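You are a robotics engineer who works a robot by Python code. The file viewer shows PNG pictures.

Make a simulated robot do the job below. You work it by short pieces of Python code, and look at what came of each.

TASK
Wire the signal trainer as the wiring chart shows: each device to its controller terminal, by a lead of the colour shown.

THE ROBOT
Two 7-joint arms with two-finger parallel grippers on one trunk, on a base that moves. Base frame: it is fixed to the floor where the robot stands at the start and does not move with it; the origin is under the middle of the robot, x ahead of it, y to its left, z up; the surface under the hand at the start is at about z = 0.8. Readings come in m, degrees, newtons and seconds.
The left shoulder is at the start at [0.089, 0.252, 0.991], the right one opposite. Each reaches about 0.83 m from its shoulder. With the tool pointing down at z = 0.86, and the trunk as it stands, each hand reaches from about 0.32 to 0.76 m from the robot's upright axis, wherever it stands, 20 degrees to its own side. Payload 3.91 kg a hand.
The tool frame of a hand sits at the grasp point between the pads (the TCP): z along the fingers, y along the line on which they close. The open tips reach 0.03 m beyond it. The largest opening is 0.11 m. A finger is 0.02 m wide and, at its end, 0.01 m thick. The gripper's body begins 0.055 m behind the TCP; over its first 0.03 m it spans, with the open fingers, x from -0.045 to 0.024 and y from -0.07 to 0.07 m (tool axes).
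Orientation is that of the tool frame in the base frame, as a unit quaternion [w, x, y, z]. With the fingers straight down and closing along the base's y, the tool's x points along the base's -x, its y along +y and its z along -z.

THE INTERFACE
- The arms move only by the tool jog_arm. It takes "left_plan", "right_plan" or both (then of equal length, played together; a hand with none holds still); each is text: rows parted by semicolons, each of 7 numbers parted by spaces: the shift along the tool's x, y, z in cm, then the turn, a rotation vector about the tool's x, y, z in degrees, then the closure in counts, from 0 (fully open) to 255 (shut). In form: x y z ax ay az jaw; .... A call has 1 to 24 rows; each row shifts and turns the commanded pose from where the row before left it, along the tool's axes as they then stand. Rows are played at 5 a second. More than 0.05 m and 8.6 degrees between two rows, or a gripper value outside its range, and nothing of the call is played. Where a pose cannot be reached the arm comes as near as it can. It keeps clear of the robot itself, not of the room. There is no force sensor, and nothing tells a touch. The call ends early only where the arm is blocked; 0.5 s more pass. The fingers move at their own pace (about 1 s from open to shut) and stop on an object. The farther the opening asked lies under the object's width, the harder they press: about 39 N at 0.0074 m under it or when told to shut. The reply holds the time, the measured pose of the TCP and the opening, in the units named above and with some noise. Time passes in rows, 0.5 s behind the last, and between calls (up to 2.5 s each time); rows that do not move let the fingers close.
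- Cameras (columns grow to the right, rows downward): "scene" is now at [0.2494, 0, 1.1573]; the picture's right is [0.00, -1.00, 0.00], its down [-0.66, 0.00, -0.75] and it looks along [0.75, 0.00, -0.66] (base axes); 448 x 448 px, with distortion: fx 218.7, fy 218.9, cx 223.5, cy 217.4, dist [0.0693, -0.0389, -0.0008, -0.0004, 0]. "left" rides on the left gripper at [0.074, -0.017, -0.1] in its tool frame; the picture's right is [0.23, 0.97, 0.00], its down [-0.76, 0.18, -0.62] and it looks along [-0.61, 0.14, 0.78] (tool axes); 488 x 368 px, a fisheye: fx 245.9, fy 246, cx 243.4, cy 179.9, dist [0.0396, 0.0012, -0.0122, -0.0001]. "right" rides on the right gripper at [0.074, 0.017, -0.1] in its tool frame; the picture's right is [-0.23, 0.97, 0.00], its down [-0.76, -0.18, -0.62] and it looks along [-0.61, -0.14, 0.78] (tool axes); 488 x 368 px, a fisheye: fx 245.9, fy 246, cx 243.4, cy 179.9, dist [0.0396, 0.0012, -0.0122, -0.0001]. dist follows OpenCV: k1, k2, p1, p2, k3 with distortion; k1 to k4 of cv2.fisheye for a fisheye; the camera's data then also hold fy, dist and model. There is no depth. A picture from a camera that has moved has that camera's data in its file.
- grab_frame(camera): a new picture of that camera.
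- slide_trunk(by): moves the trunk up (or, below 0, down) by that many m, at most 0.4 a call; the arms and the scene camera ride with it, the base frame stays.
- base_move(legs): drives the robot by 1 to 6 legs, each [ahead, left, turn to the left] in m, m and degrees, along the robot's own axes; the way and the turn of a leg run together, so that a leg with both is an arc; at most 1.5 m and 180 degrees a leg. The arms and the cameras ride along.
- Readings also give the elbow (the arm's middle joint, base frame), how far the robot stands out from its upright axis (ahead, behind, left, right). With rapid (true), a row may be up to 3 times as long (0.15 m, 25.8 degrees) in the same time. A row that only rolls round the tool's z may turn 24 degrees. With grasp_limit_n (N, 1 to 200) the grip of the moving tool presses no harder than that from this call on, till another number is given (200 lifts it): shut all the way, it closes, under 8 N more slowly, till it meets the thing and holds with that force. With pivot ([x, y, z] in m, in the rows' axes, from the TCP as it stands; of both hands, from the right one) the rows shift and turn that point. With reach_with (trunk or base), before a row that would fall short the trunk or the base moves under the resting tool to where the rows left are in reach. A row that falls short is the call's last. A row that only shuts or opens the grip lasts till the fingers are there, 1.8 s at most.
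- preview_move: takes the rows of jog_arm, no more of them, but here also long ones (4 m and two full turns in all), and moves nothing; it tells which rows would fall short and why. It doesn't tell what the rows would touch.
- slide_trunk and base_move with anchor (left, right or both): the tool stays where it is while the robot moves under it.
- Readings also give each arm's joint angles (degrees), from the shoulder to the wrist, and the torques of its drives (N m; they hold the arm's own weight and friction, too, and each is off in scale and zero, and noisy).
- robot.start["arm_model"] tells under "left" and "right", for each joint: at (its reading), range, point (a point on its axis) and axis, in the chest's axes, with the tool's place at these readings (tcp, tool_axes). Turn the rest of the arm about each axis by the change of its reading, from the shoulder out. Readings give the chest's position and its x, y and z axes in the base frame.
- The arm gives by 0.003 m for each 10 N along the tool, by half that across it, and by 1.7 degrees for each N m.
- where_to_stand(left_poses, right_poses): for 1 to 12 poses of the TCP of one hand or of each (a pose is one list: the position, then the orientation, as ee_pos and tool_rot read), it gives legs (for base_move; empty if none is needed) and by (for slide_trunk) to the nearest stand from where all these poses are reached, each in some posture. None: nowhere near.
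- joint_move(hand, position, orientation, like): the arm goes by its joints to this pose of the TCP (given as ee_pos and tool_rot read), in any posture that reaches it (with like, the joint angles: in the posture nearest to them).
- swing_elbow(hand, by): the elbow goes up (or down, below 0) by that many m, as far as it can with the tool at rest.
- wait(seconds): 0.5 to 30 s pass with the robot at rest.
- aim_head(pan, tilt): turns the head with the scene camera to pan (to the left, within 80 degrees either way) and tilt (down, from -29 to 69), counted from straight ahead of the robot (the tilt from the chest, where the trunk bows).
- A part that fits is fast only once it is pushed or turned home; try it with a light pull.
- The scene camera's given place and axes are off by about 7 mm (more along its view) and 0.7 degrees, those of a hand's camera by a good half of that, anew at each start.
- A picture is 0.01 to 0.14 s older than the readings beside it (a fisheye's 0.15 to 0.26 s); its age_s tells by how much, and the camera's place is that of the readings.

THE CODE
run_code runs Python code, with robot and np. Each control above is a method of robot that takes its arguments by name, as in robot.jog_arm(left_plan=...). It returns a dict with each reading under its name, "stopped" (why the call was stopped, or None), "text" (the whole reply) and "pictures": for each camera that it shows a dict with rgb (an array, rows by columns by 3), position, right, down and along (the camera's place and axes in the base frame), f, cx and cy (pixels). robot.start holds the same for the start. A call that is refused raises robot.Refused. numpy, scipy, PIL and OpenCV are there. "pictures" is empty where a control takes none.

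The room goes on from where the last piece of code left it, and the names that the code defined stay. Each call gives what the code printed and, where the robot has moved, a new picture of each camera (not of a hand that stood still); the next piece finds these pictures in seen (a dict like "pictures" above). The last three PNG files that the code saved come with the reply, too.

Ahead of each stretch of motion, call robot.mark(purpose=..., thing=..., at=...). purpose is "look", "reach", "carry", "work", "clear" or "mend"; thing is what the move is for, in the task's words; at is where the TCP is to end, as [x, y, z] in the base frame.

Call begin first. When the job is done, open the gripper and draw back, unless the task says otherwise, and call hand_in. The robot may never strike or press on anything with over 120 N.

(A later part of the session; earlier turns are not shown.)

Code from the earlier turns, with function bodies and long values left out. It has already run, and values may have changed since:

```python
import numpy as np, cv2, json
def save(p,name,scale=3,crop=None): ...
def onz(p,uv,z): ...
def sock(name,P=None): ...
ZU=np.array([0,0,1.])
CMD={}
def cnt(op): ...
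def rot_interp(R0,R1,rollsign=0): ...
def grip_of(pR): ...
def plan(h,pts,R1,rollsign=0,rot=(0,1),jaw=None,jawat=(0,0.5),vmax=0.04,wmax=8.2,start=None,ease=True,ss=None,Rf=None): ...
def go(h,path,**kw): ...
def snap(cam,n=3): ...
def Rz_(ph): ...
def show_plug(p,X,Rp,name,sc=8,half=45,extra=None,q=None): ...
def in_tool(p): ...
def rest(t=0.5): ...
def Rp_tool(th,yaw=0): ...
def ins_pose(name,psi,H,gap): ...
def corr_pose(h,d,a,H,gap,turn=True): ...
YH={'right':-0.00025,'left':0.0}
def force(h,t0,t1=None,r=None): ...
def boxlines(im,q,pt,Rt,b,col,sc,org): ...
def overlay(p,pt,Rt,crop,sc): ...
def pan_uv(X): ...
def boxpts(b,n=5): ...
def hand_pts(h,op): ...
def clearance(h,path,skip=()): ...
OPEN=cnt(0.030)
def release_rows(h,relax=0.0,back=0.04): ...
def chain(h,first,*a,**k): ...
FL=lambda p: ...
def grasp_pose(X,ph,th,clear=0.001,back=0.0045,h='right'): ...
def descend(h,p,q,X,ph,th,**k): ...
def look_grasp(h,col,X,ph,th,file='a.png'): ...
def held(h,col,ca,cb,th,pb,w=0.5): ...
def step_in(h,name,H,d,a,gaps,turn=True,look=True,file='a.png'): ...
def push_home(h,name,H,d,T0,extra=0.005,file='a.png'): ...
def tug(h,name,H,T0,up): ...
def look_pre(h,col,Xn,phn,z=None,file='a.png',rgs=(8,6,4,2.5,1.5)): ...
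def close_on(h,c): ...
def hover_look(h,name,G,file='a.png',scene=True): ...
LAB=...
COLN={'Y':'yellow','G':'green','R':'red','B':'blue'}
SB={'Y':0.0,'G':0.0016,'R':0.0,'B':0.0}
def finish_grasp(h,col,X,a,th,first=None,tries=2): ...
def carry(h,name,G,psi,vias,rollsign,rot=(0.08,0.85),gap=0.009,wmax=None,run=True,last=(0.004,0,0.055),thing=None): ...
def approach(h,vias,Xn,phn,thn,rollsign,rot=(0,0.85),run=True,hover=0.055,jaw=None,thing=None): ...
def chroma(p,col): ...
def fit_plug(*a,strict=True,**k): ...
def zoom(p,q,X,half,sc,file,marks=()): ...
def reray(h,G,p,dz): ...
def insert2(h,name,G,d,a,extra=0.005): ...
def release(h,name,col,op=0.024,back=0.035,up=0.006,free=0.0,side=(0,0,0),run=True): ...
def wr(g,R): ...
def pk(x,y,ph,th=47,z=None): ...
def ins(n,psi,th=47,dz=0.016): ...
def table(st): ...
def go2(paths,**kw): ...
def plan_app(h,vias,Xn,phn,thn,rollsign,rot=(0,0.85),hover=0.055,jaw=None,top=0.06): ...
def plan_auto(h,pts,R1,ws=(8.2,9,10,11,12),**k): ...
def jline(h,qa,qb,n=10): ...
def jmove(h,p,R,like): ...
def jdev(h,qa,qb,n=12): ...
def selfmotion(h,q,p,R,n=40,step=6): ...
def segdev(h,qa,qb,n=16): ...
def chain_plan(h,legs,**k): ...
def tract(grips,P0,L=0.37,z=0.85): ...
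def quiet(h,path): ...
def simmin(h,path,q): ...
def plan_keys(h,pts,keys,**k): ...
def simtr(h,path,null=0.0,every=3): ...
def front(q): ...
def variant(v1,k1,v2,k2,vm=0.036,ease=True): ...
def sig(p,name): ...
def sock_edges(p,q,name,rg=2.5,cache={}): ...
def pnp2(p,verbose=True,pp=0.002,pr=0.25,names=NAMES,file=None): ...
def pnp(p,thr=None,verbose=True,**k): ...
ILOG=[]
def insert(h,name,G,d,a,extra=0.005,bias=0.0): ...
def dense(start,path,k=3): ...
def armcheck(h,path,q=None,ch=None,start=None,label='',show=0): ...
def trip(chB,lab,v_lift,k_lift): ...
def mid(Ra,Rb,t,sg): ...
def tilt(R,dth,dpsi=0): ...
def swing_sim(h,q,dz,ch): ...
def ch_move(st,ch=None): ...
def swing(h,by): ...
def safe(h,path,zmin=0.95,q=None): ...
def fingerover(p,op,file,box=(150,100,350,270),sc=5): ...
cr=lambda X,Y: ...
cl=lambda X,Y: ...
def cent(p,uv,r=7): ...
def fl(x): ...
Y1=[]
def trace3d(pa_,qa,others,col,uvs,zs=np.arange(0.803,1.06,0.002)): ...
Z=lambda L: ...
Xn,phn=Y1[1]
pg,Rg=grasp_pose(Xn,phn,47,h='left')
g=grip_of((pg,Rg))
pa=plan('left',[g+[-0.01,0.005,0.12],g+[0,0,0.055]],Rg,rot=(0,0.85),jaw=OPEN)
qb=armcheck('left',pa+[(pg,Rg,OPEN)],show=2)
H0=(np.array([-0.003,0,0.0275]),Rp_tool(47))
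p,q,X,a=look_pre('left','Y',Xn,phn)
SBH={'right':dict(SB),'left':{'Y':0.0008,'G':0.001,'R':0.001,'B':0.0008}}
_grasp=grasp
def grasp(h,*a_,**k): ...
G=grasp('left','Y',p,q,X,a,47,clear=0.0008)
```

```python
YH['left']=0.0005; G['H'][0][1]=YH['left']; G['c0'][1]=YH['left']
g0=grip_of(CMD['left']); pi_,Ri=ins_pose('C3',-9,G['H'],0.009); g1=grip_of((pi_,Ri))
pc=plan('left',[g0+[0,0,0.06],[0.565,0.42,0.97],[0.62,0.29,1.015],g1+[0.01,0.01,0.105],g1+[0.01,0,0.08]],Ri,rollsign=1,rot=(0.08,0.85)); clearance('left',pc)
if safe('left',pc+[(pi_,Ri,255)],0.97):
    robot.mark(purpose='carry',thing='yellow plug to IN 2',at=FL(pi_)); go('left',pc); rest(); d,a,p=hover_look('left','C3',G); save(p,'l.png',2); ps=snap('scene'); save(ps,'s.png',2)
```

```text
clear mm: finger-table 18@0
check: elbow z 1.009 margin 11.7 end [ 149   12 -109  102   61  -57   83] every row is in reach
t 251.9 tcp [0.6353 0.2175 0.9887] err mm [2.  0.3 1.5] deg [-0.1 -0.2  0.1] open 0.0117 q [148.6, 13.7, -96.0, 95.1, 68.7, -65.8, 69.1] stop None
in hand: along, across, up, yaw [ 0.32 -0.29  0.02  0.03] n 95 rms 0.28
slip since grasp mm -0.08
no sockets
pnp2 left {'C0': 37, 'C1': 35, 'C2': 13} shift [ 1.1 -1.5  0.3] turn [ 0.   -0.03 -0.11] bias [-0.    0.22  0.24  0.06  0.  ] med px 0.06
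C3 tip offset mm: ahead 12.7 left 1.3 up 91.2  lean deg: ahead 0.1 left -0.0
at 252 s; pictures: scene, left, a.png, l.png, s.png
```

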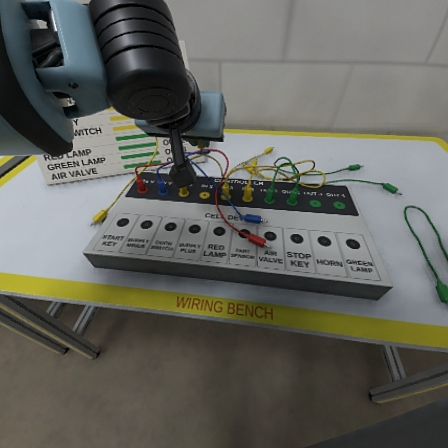

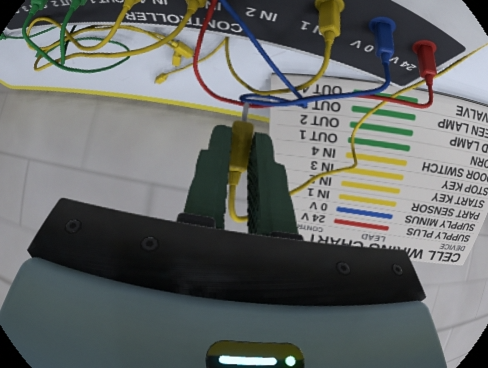

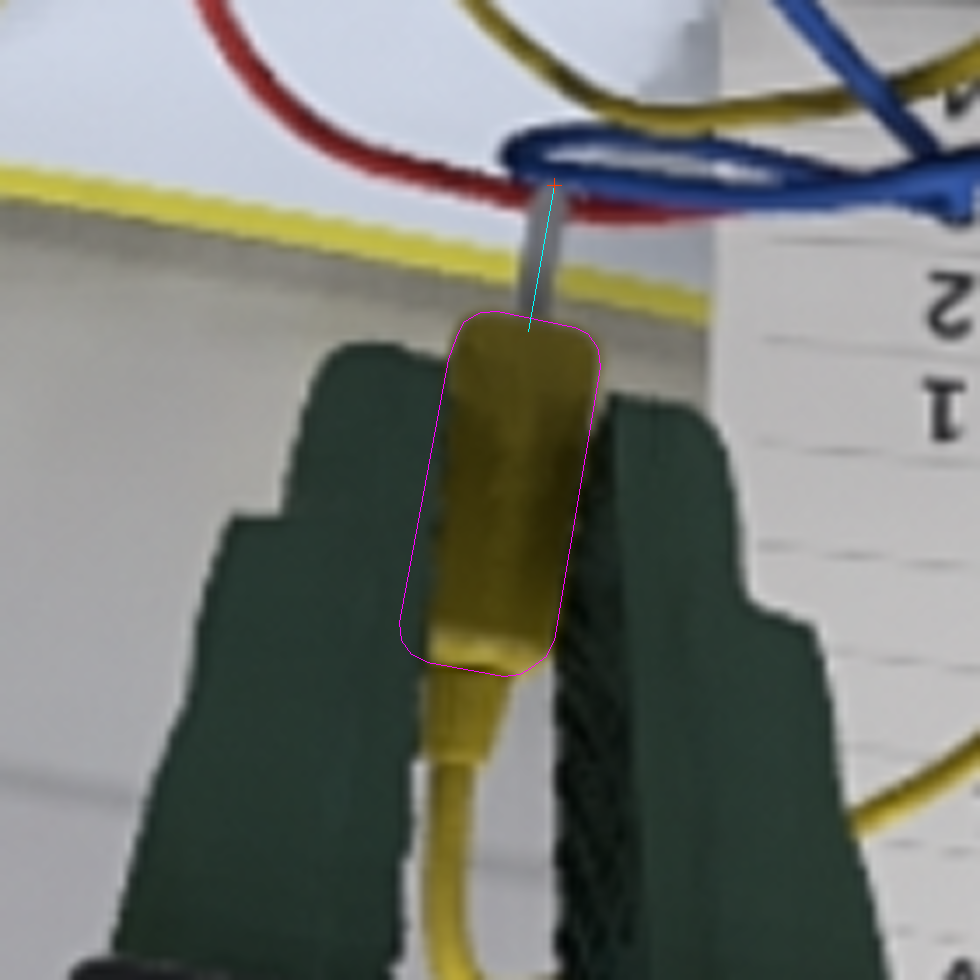

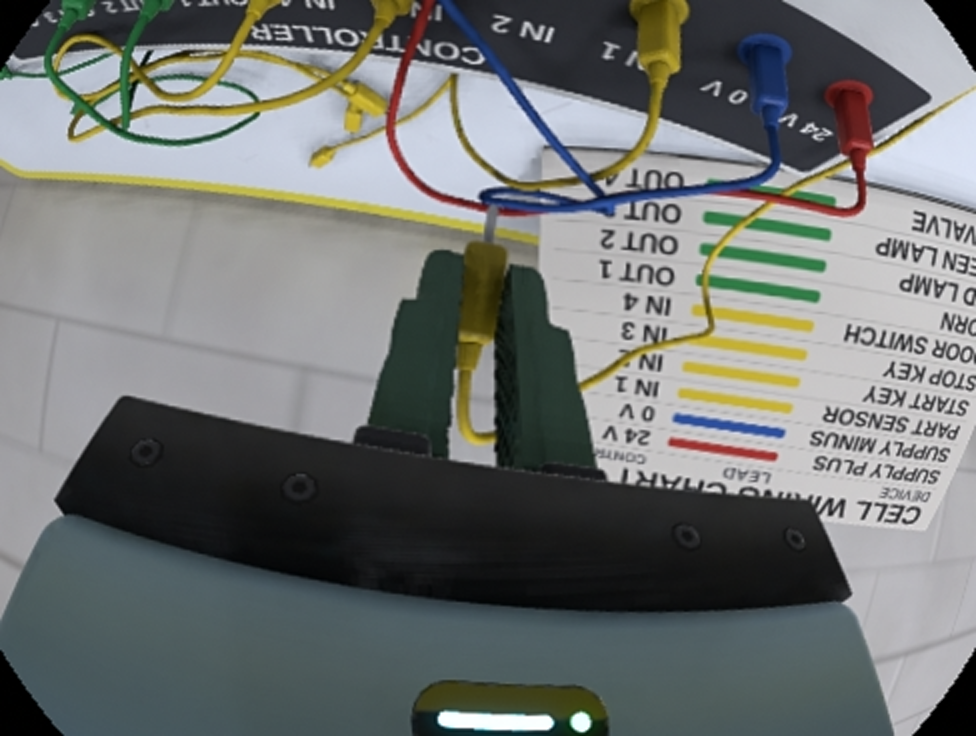

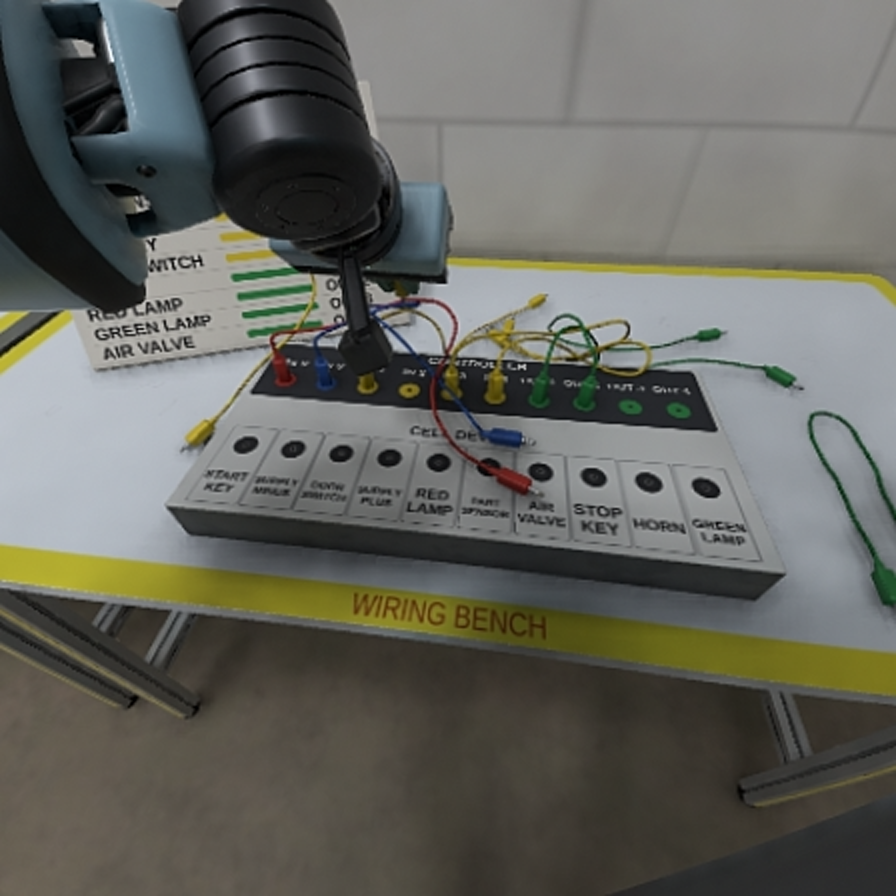

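```python
pn,Rn_=corr_pose('left',d,a,G['H'],0.009); g1=grip_of((pn,Rn_))
pa=plan('left',[g1+[0.007,0,0.035],g1],Rn_,vmax=0.022); go('left',pa); rest(); d,a,p=hover_look('left','C3',G); save(p,'l.png',2)
```

```text
t 253.9 tcp [0.6225 0.2196 0.9057] err mm [1.9 1.6 0.7] deg [-0.2 -0.3  0.1] open 0.0117 q [142.6, 15.0, -101.0, 102.3, 57.7, -64.0, 78.6] stop None
in hand: along, across, up, yaw [ 0.35 -0.25  0.03  0.2 ] n 95 rms 0.32
slip since grasp mm -0.06
pnp2 left {'D2': 31, 'C0': 36, 'C1': 36, 'C2': 36, 'C3': 48, 'C4': 31, 'C5': 36, 'C6': 37, 'C7': 36} shift [ 1.5 -0.9 -1.2] turn [ 0.11 -0.11 -0.05] bias [0.26 0.12 0.14 0.14 0.07] med px 0.1
C3 tip offset mm: ahead -1.6 left 1.0 up 8.4  lean deg: ahead 0.2 left -0.0
at 254 s; pictures: scene, left, a.png, l.png
```

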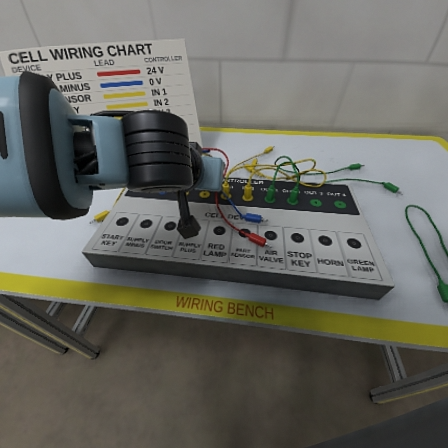

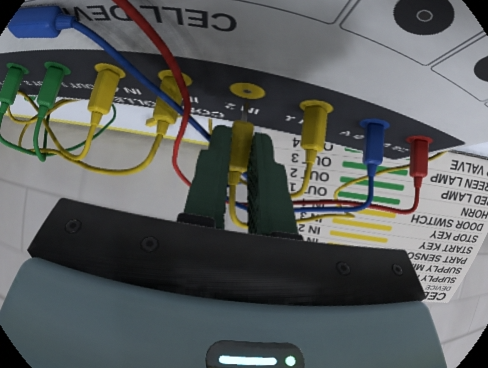

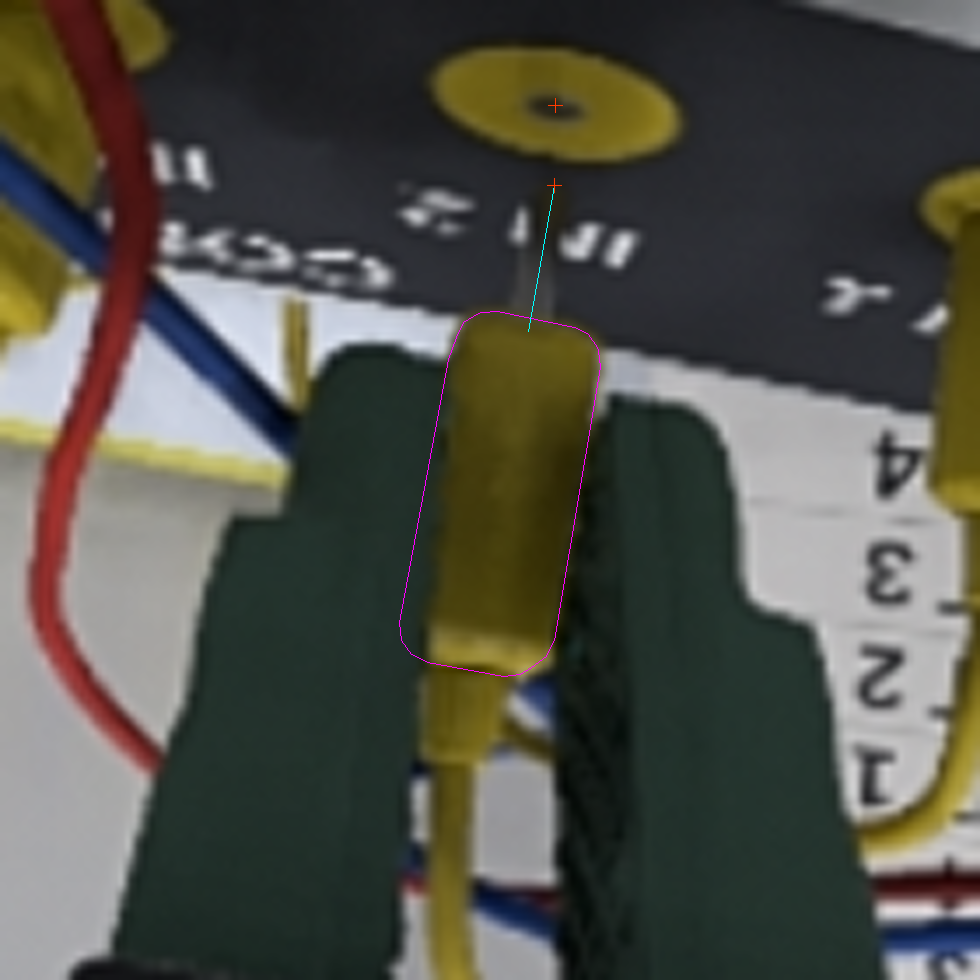

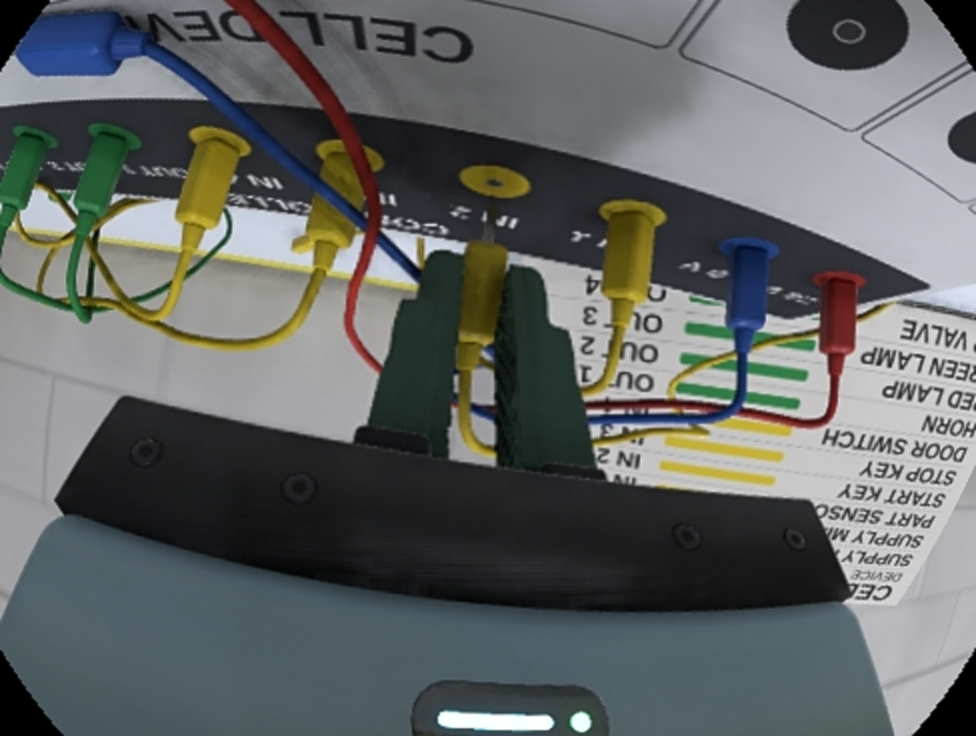

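```python
ok,d,a,T0,p=insert('left','C3',G,d,a); print(ok,ILOG[-1])
```

```text
t 255.1 tcp [0.6246 0.2193 0.8999] err mm [2.8 2.4 0.7] deg [-0.2  0.1  0.2] open 0.0117 q [141.9, 14.6, -101.2, 101.6, 57.6, -63.9, 78.5] stop None
pnp2 left {'D2': 39, 'C0': 36, 'C1': 35, 'C2': 36, 'C3': 45, 'C4': 31, 'C5': 35, 'C6': 37, 'C7': 27} shift [ 1.3 -0.7 -0.6] turn [-0.07 -0.08 -0.01] bias [0.2  0.08 0.12 0.17 0.1 ] med px 0.1
C3 tip offset mm: ahead 0.1 left 0.2 up 2.3  lean deg: ahead -0.2 left -0.2
t 256.5 tcp [0.623  0.2184 0.8929] err mm [1.3 1.6 2.5] deg [-0.2 -0.4  0.2] open 0.0117 q [141.2, 14.5, -101.6, 102.0, 56.0, -64.0, 79.5] stop None
pnp2 left {'D2': 48, 'C0': 36, 'C1': 35, 'C2': 35, 'C3': 46, 'C4': 35, 'C5': 35, 'C6': 36} shift [-0.  -1.3  0.9] turn [ 0.03 -0.17 -0.01] bias [0.24 0.12 0.12 0.14 0.06] med px 0.11
C3 tip offset mm: ahead 0.2 left 0.0 up -4.2  lean deg: ahead 0.2 left 0.0
force [1.8 1.5 3.9]
t 257.9 tcp [0.6229 0.2199 0.8821] err mm [1.2 3.1 6.3] deg [-0.3 -0.8  0.2] open 0.0117 q [139.9, 14.6, -102.0, 102.4, 53.8, -63.6, 80.4] stop None
force [1.1 0.2 9.2]
no sockets
pnp2 left {'D2': 48, 'D3': 25, 'C1': 36, 'C2': 35, 'C3': 37, 'C4': 25, 'C5': 35, 'C6': 36} shift [ 2.  -3.1  0.5] turn [-0.01 -0.16  0.14] bias [ 0.42 -0.    0.1   0.11  0.08] med px 0.14
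C3 tip offset mm: ahead 0.2 left -0.1 up -13.8  lean deg: ahead 0.5 left -0.0
True ('left', 'C3', 'Y', np.float64(0.19), np.float64(-0.05), np.float64(-13.84))
at 259 s; pictures: scene, left, a.png
```

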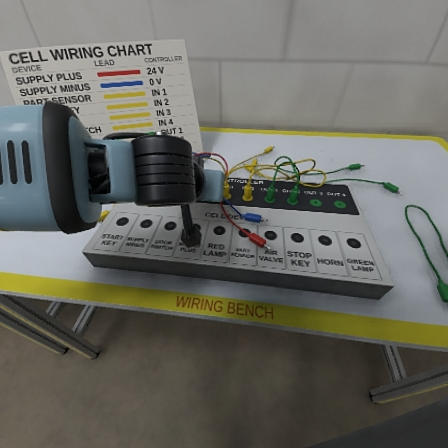

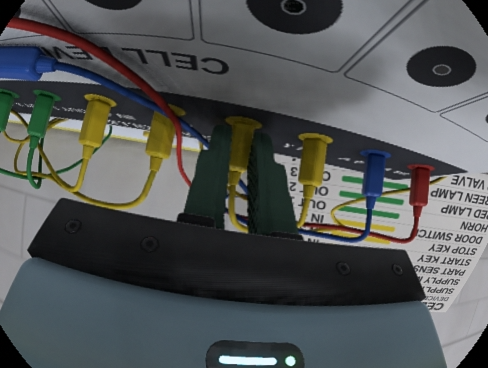

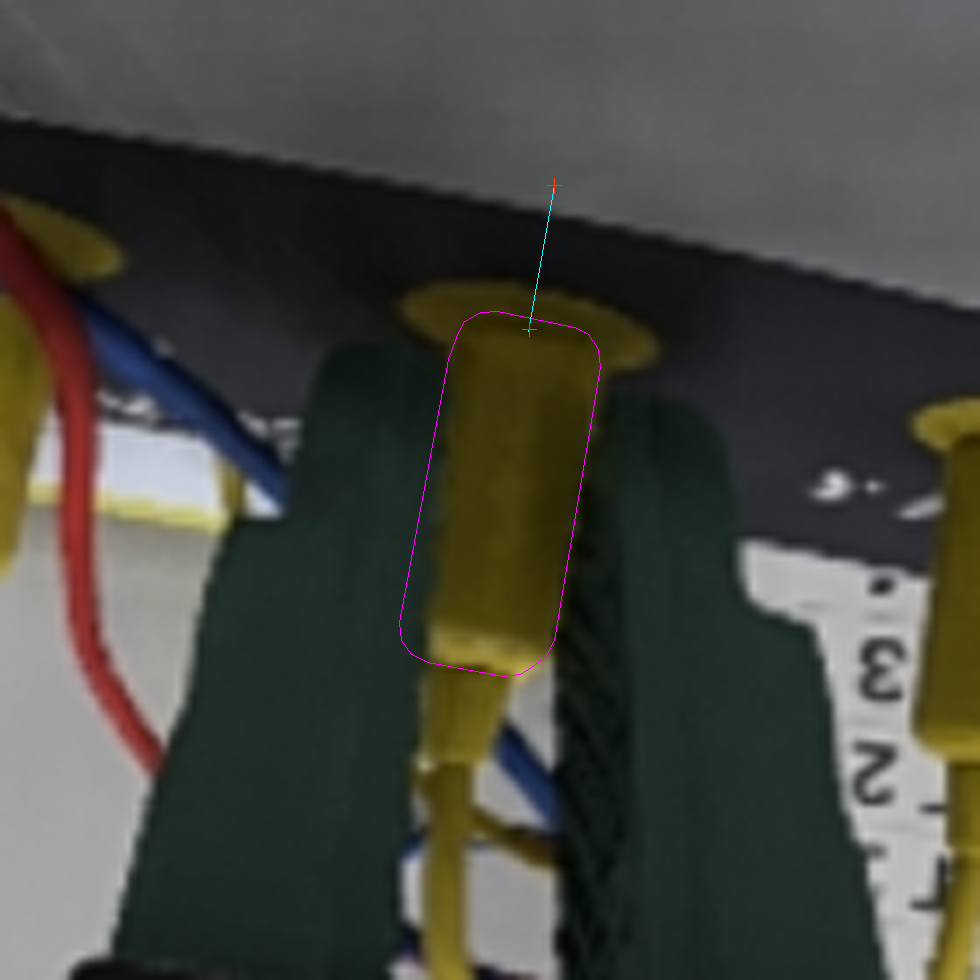

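```python
release('left','C3','Y',op=0.022); rest(); pl_=snap('left'); ql,_=pnp(pl_); ps=snap('scene'); qs_,_=pnp(ps,verbose=False)
ZS=0.8505-0.0005+0.0062
w=onz(qs_,np.array([[258,239],[253,218]],float),ZS+0.002); print(w)
Xr,ar,e,ed=fit_plug([ps],'R',w[0,0],w[0,1],-122,z=ZS,qs=[qs_],strict=False,rgs=(3,2,1.5)); print(Xr,ar,e); show_plug(ps,Xr,Rz_(ar),'a.png',half=30,sc=12,q=qs_); save(pl_,'l.png',2)
pg,Rg=grasp_pose(Xr,ar,52,h='left'); g=grip_of((pg,Rg)); g0=grip_of(CMD['left'])
pa=plan('left',[g0+[-0.03,0,0.04],g+[0.01,0.035,0.095],g+[0,0,0.055]],Rg,rot=(0.1,0.9),jaw=OPEN); print(rot_interp(CMD['left'][1],Rg)[1]); qb=armcheck('left',pa+[(pg,Rg,OPEN)]); print(quiet('left',pa+[(pg,Rg,OPEN)])); clearance('left',pa+[(pg,Rg,OPEN)])
H0=(np.array([-0.002,0,0.028]),Rp_tool(52))
for psi in(-7,-25,-40):
    pi_,Ri=ins_pose('D3',psi,H0,0.009); g1=grip_of((pi_,Ri))
    pc=plan('left',[g+[0,0,0.05],(g+g1)/2+[0,0,0.08],g1+[0,0,0.04],g1],Ri,start=(pg,Rg),rollsign=1,rot=(0.1,0.85)); armcheck('left',pc,q=qb,start=(pg,Rg),label='psi %d roll %d'%(psi,rot_interp(Rg,Ri,1)[1])); clearance('left',pc)
```

```text
preview 4 rows: every row is in reach
t 260.1 tcp [0.5973 0.2224 0.9129] err mm [0.7 1.6 1.6] deg [-0.3 -0.1  0. ] open 0.0216 q [143.2, 16.8, -100.0, 107.6, 57.6, -66.8, 81.1] stop None
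pnp2 left {'D1': 48, 'D2': 48, 'C0': 37, 'C1': 36, 'C2': 36, 'C3': 38, 'C4': 39, 'C5': 36, 'C6': 37, 'C7': 37} shift [ 1.1 -2.2 -0.5] turn [ 0.01 -0.28 -0.16] bias [0.14 0.1  0.11 0.07 0.06] med px 0.11
[[0.5139 0.1108 0.8582]
 [0.5653 0.1148 0.8582]]
[0.5133 0.1142 0.8562] -134.62980005534817 0.3790452475832459
-69.38656606393404
 left rows 16 err 0.0 max q2 20.0 min elbow z 1.01 margins [25 21 47 35 32 21 71] end [128  -1 -87  64 128 -88  99]
every row is in reach
clear mm: finger-box 0@15, body-plug 27@15, finger-plug 34@0
psi -7 roll 69 left rows 16 err 0.0 max q2 22.0 min elbow z 1.02 margins [18 22 42 18 35 26 71] end [ 148   19 -105  126   48  -74  101]
clear mm: finger-box 20@0, body-plug 42@0
psi -25 roll 89 left rows 17 err 0.0 max q2 31.0 min elbow z 1.02 margins [29 22 51 16 34 26 72] end [137  30 -96 128  47 -62  75]
clear mm: finger-box 20@0, body-plug 42@0
psi -40 roll 104 left rows 18 err 0.0 max q2 36.0 min elbow z 1.0 margins [35 22 60 20 34 26 72] end [127  36 -86 124  58 -53  47]
clear mm: finger-box 20@0, body-plug 42@0
at 261 s; pictures: scene, left, a.png, l.png
```

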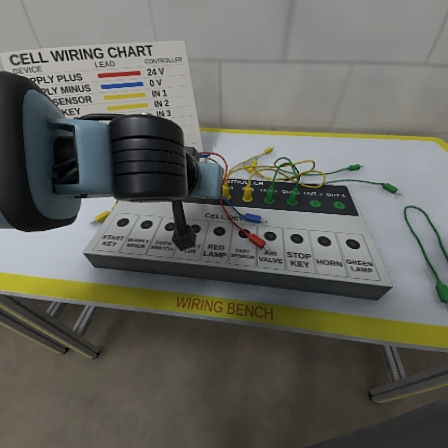

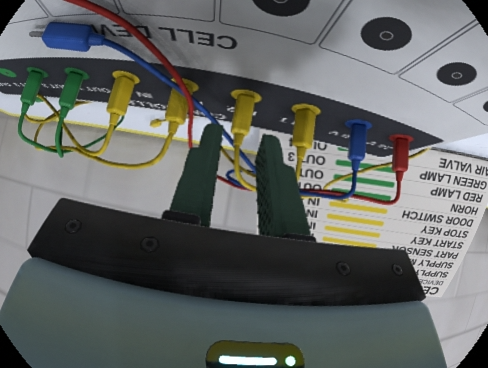

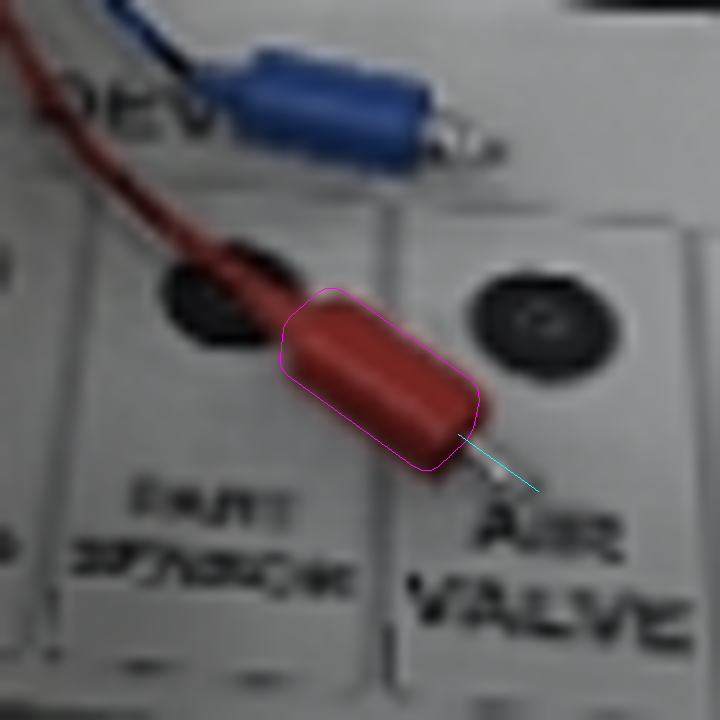

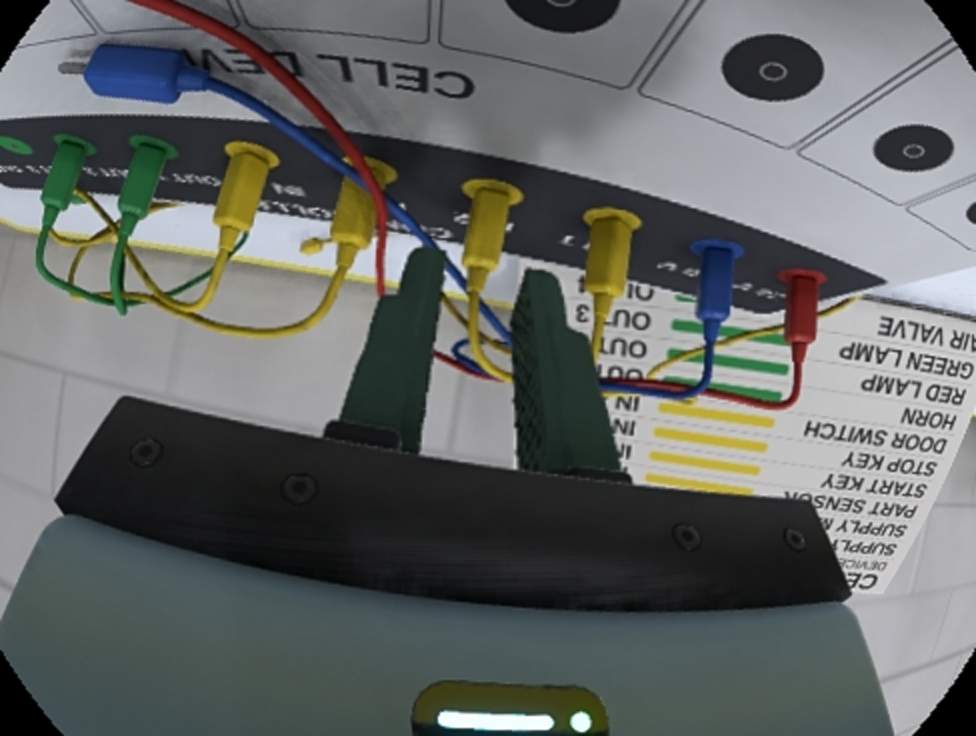

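```python
robot.mark(purpose='reach',thing='free end of the red lead',at=FL(pg)); go('left',pa); rest(); p,q,X,a=look_pre('left','R',Xr,ar)
```

```text
t 264.0 tcp [0.525  0.127  0.9348] err mm [ 0.3  1.9 -0.3] deg [0.1 0.1 0.1] open 0.0307 q [134.2, -1.5, -84.0, 62.0, 131.9, -92.3, 101.5] stop None
pnp2 left {'D4': 23, 'D5': 41, 'D6': 19, 'D7': 48, 'D8': 48, 'D9': 41, 'C6': 37, 'C7': 38, 'C8': 48, 'C9': 48} shift [ 1.  -1.1 -0.9] turn [-0.07 -0.07 -0.04] bias [0.09 0.   0.   0.   0.08] med px 0.08
plug [0.5109 0.1133 0.8562] -135.2 rms 0.13 n 108 | free z [0.511  0.1134 0.8569] 0.12
at 264 s; pictures: scene, left, a.png
```

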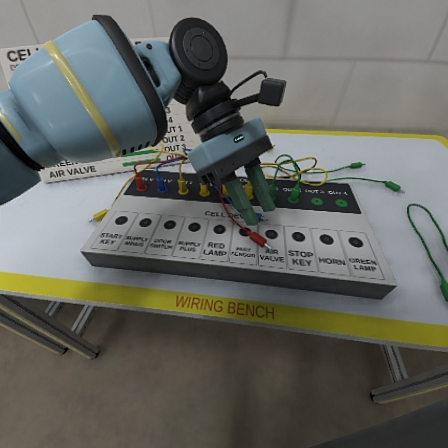

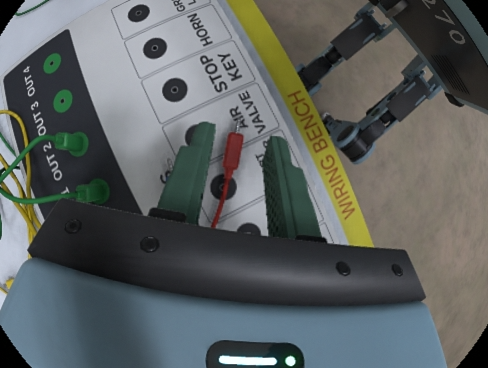

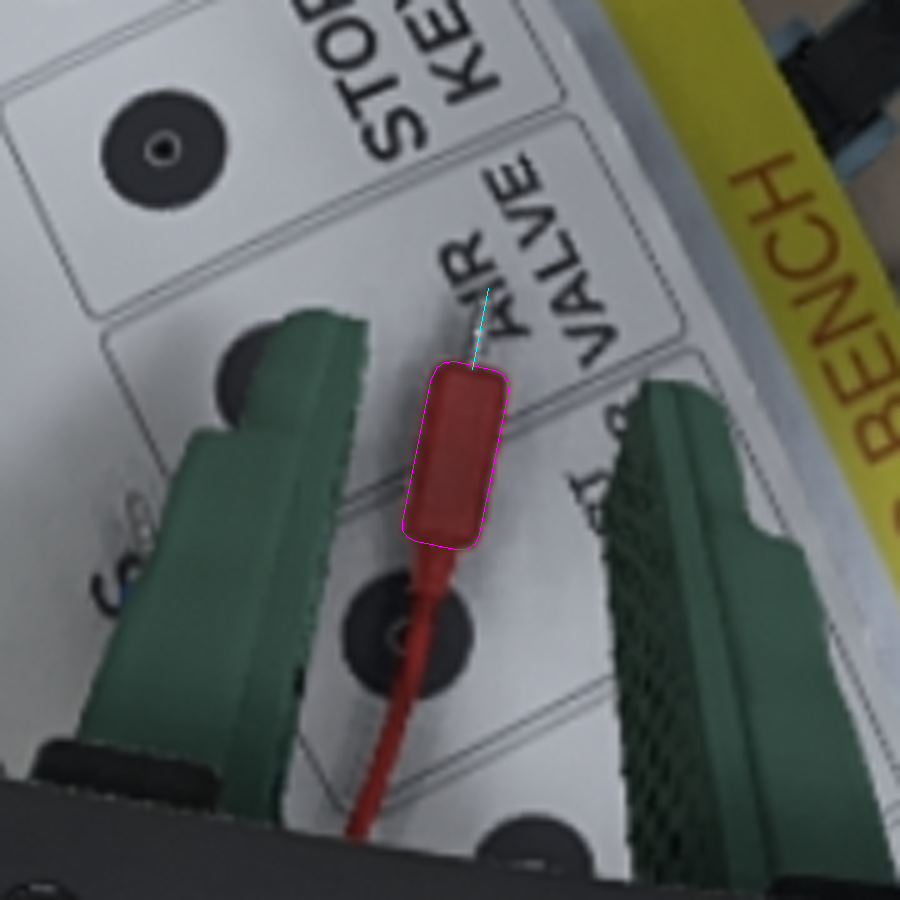

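```python
ZS=0.8567; X[2]=ZS; SBH['left']['R']=0.0
G=grasp('left','R',p,q,X,a,52,clear=0.0012); print(None if G is None else (G['H'][0],G['th']))
```

```text
clear mm: finger-box 1@0, body-plug 30@0
t 265.8 tcp [0.5232 0.1235 0.8827] err mm [1.3 0.9 1.6] deg [-0.1  0.1  0.4] open 0.0307 q [129.1, -0.9, -85.7, 64.8, 128.1, -88.7, 99.9] stop None
pnp2 left {'D5': 39, 'D6': 31, 'D7': 48, 'D8': 48, 'C6': 19, 'C7': 37, 'C8': 48, 'C9': 48} shift [ 1.6 -1.1  1. ] turn [-0.12  0.03 -0.06] bias [0.14 0.   0.   0.   0.11] med px 0.09
plug in tool (along,across,up mm): by height [ 16.2  -1.6 -26.2] by size [ 16.2  -1.6 -26.2] rms 0.14 0.13 th 51.9 yaw -0.0
finger tip above the support mm 3.3
behind face 4.9, above support 3.3, across -1.6 mm
t 266.8 tcp [0.5222 0.1244 0.882 ] err mm [1.4 1.1 3. ] deg [-0.1  0.1  0.4] open 0.0307 q [128.9, -0.7, -85.7, 65.3, 128.0, -88.4, 100.0] stop None
pnp2 left {'D5': 38, 'D6': 30, 'D7': 48, 'D8': 48, 'C6': 18, 'C7': 37, 'C8': 48, 'C9': 48} shift [ 0.9 -0.8 -0. ] turn [-0.07 -0.02  0.01] bias [0.15 0.   0.   0.   0.1 ] med px 0.08
plug in tool (along,across,up mm): by height [ 15.4  -1.  -24.4] by size [ 15.4  -1.  -24.3] rms 0.13 0.14 th 51.9 yaw -0.1
finger tip above the support mm 1.4
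behind face 4.1, above support 1.5, across -1.0 mm
t 268.3 tcp [0.5224 0.1246 0.8819] err mm [1.6 1.3 2.9] deg [-0.1  0.   0.1] open 0.0116 q [128.9, -0.8, -85.7, 65.0, 128.0, -88.7, 99.7] stop None
hand rose mm 0.05 opening 0.0116
in hand: along, across, up, yaw [ 0.26 -0.3   0.01  0.04] n 94 rms 0.18
(array([-0.0027,  0.0005,  0.0288]), np.float64(51.90336917326154))
at 269 s; pictures: scene, left, a.png
```

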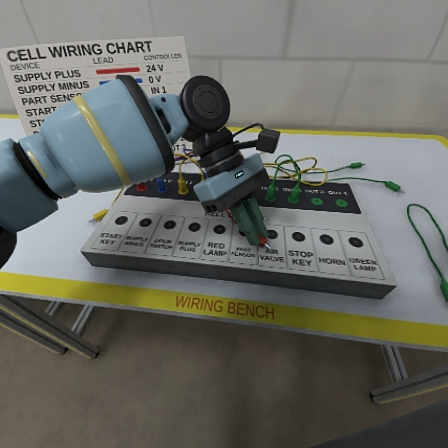

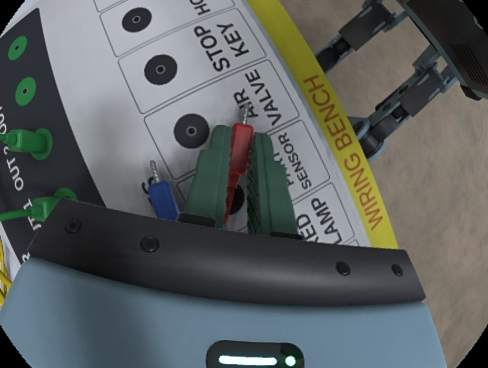

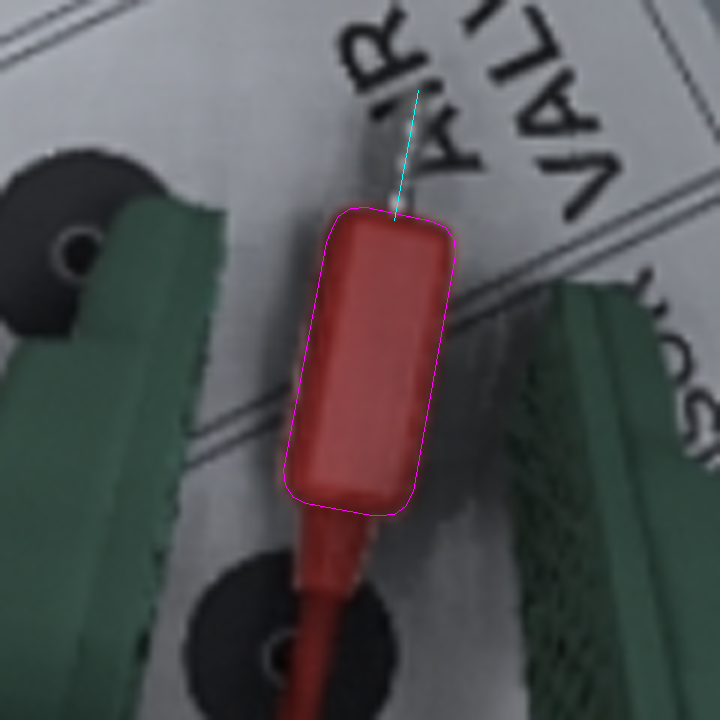

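```python
def carry2(h,name,G,psi,vias,rollsign,rot=(0.1,0.85),last=(0,0,0.04),zmin=0.95,run=True,keys=None,vmax=None):
    pi_,Ri=ins_pose(name,psi,G['H'],0.009); g1=grip_of((pi_,Ri)); pts=list(vias)+[g1+np.array(last),g1]
    for w in (8.2,9,10,11,12):
        vm=(vmax or 0.04)*w/8.2
        pa=plan(h,pts,Ri,rollsign=rollsign,rot=rot,wmax=w,vmax=vm) if keys is None else plan_keys(h,pts,keys+[(rot[1],Ri,rollsign)],wmax=w,vmax=vm)
        if len(pa)<=24: break
    pe,Re_=ins_pose(name,psi,G['H'],-0.019); out=(pe-Re_[:,2]*0.035+ZU*0.012,Re_,255)
    print('rows',len(pa),'w',w); clearance(h,pa+[(pe+ZU*0.005,Re_,cnt(0.022))]); ok=safe(h,pa+[(pe,Re_,255),out],zmin)
    if not(run and ok): return None,None,pa
    robot.mark(purpose='carry',thing='%s plug to %s'%(COLN[G['col']],LAB[name]),at=FL(pi_))
    go(h,pa,**({'rapid':True} if w>8.3 else {})); rest(); d,a,p=hover_look(h,name,G); save(p,'l.png',2); return d,a,p
g0=grip_of(CMD['left'])
d,a,p=carry2('left','D3',G,-10,[g0+[0,0,0.05],[0.515,0.17,0.945]],+1)
```

```text
rows 16 w 8.2
clear mm: finger-box 5@16, body-plug 43@0, body-box 44@16
check: elbow z 1.008 margin 11.7 end [ 148   22 -101  132   50  -76   98] every row is in reach
t 272.4 tcp [0.5252 0.2304 0.9043] err mm [ 3.7 -0.2  0.4] deg [ 0.  -0.1  0.2] open 0.0116 q [146.8, 21.2, -102.6, 126.6, 48.5, -72.7, 95.8] stop None
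in hand: along, across, up, yaw [ 0.08 -0.23  0.01 -0.01] n 78 rms 0.19
slip since grasp mm -0.18
pnp2 left {'D0': 48, 'D1': 48, 'D2': 48, 'D3': 48, 'D4': 48, 'D5': 48, 'D6': 48} shift [-0.1 -2.8 -0.3] turn [-0.02 -0.22 -0.08] bias [0.04 0.   0.   0.   0.  ] med px 0.07
D3 tip offset mm: ahead 2.6 left -0.7 up 11.0  lean deg: ahead 0.3 left 0.1
at 273 s; pictures: scene, left, a.png, l.png
```

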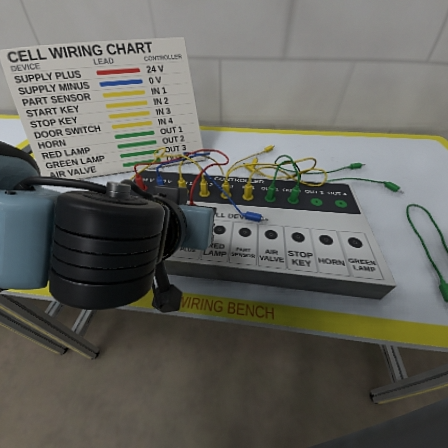

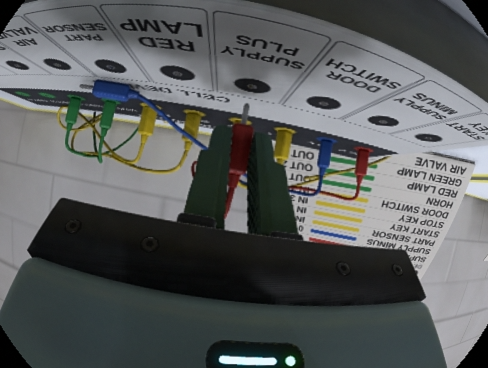

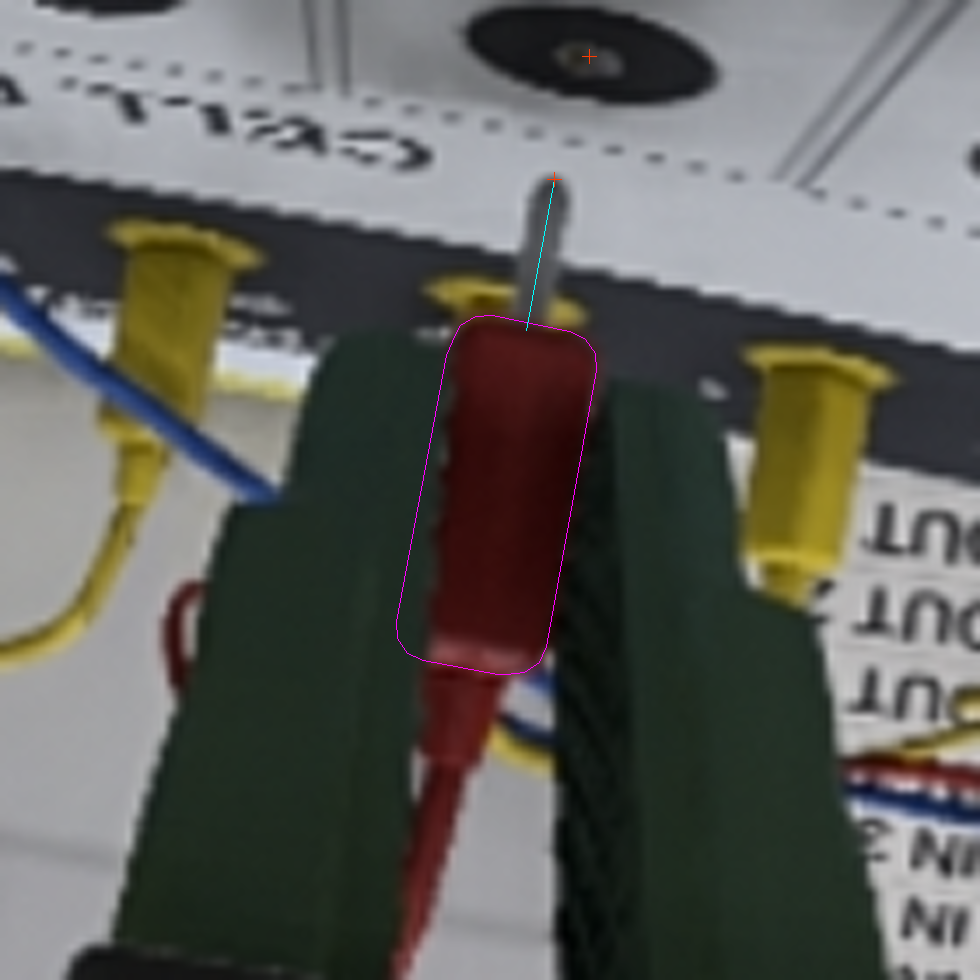

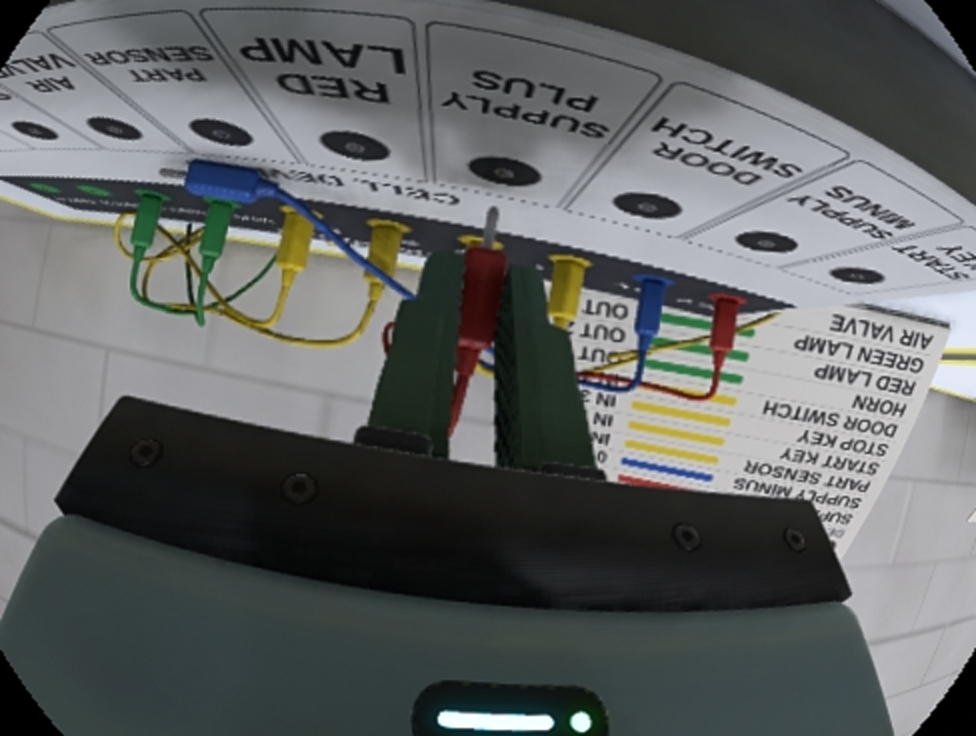

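```python
ok,d,a,T0,p=insert('left','D3',G,d,a); print(ok,ILOG[-1])
```

```text
t 273.8 tcp [0.523  0.2332 0.895 ] err mm [ 3.1  1.6 -0.5] deg [0.  0.2 0.2] open 0.0116 q [145.6, 21.4, -103.2, 126.9, 47.5, -72.7, 96.1] stop None
pnp2 left {'D1': 48, 'D2': 48, 'D3': 46, 'D4': 48, 'D5': 48, 'D6': 48} shift [ 0.5 -0.7 -1.7] turn [ 0.01 -0.18 -0.18] bias [0.01 0.   0.   0.   0.  ] med px 0.08
D3 tip offset mm: ahead 0.7 left 0.9 up 0.9  lean deg: ahead -0.3 left -0.0
t 275.0 tcp [0.523  0.2312 0.8903] err mm [3.7 0.2 2.2] deg [ 0.1 -0.1  0.2] open 0.0116 q [145.0, 21.1, -103.5, 127.1, 46.3, -73.1, 96.7] stop None
pnp2 left {'D1': 48, 'D2': 48, 'D3': 46, 'D4': 48, 'D5': 48} shift [ 0.3 -1.2 -1.6] turn [ 0.11 -0.14 -0.14] bias [0.02 0.   0.   0.   0.  ] med px 0.1
D3 tip offset mm: ahead 0.7 left 0.1 up -3.8  lean deg: ahead -0.1 left 0.0
force [1.6 0.3 2.6]
t 276.3 tcp [0.5214 0.2319 0.8794] err mm [2.1 0.9 6.3] deg [-0.1 -0.8  0.1] open 0.0116 q [144.3, 20.8, -104.9, 127.5, 43.7, -73.1, 98.3] stop None
force [ 0.6  1.4 11.6]
pnp2 left {'D3': 37, 'D4': 48} shift [ 1.5 -1.9 -0.2] turn [ 0.03 -0.16 -0.12] bias [-0.01  0.    0.    0.    0.  ] med px 0.12
D3 tip offset mm: ahead 1.6 left -0.1 up -14.1  lean deg: ahead 0.7 left 0.1
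True ('left', 'D3', 'R', np.float64(1.57), np.float64(-0.06), np.float64(-14.13))
at 277 s; pictures: scene, left, a.png
```

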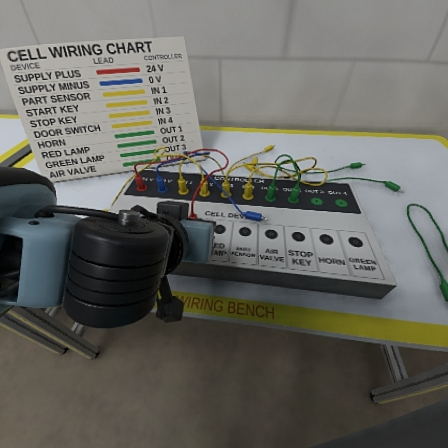

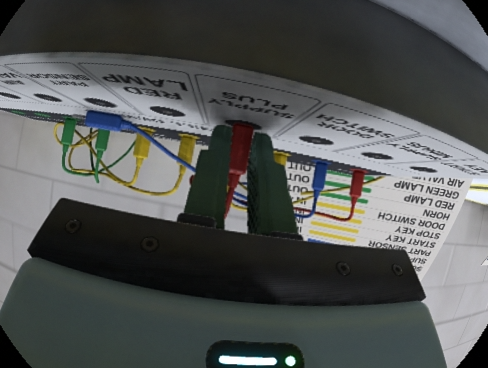

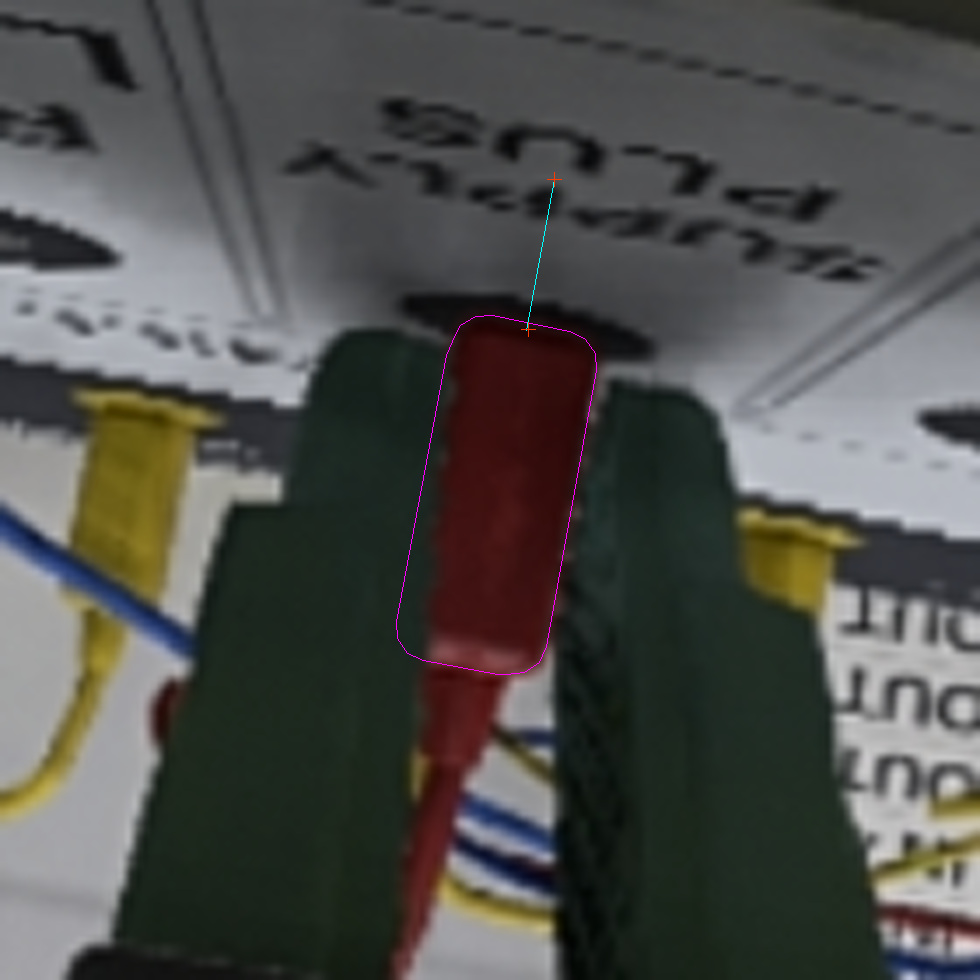

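```python
ZS=0.8573; SBH['left']['R']=0.0007
release('left','D3','R',op=0.024); rest(); pl_=snap('left'); ql,_=pnp(pl_); ps=snap('scene'); qs_,_=pnp(ps,verbose=False); pr_=snap('right'); qr,_=pnp(pr_,verbose=False)
Xb,ab,e,ed=fit_plug([pl_,ps,pr_],'B',0.565,0.114,-100,z=ZS,qs=[ql,qs_,qr],strict=False,rgs=(5,3,2,1.5)); print(Xb,ab,e); show_plug(pl_,Xb,Rz_(ab),'a.png',half=50,sc=8,q=ql)
zoom(ps,qs_,sock('C3')-[0.0,0,-0.03],75,6,'b.png'); zoom(pr_,qr,sock('D3')+[0.03,0,0.04],70,6,'c.png');
```

```text
preview 4 rows: every row is in reach
t 278.3 tcp [0.493 0.236 0.905] err mm [ 0.7  0.2 -1.1] deg [-0.  -0.2  0.1] open 0.0249 q [148.9, 22.4, -101.9, 132.7, 49.8, -75.7, 99.3] stop None
pnp2 left {'D1': 48, 'D2': 48, 'D3': 38, 'D4': 48, 'D5': 48, 'D6': 48} shift [ 1.3 -1.2 -0.8] turn [-0.03 -0.1  -0.17] bias [-0.01  0.    0.    0.    0.  ] med px 0.09
[0.5668 0.1159 0.8573] -109.43786996967991 0.4868652344085845
at 279 s; pictures: scene, left, a.png, b.png, c.png
```

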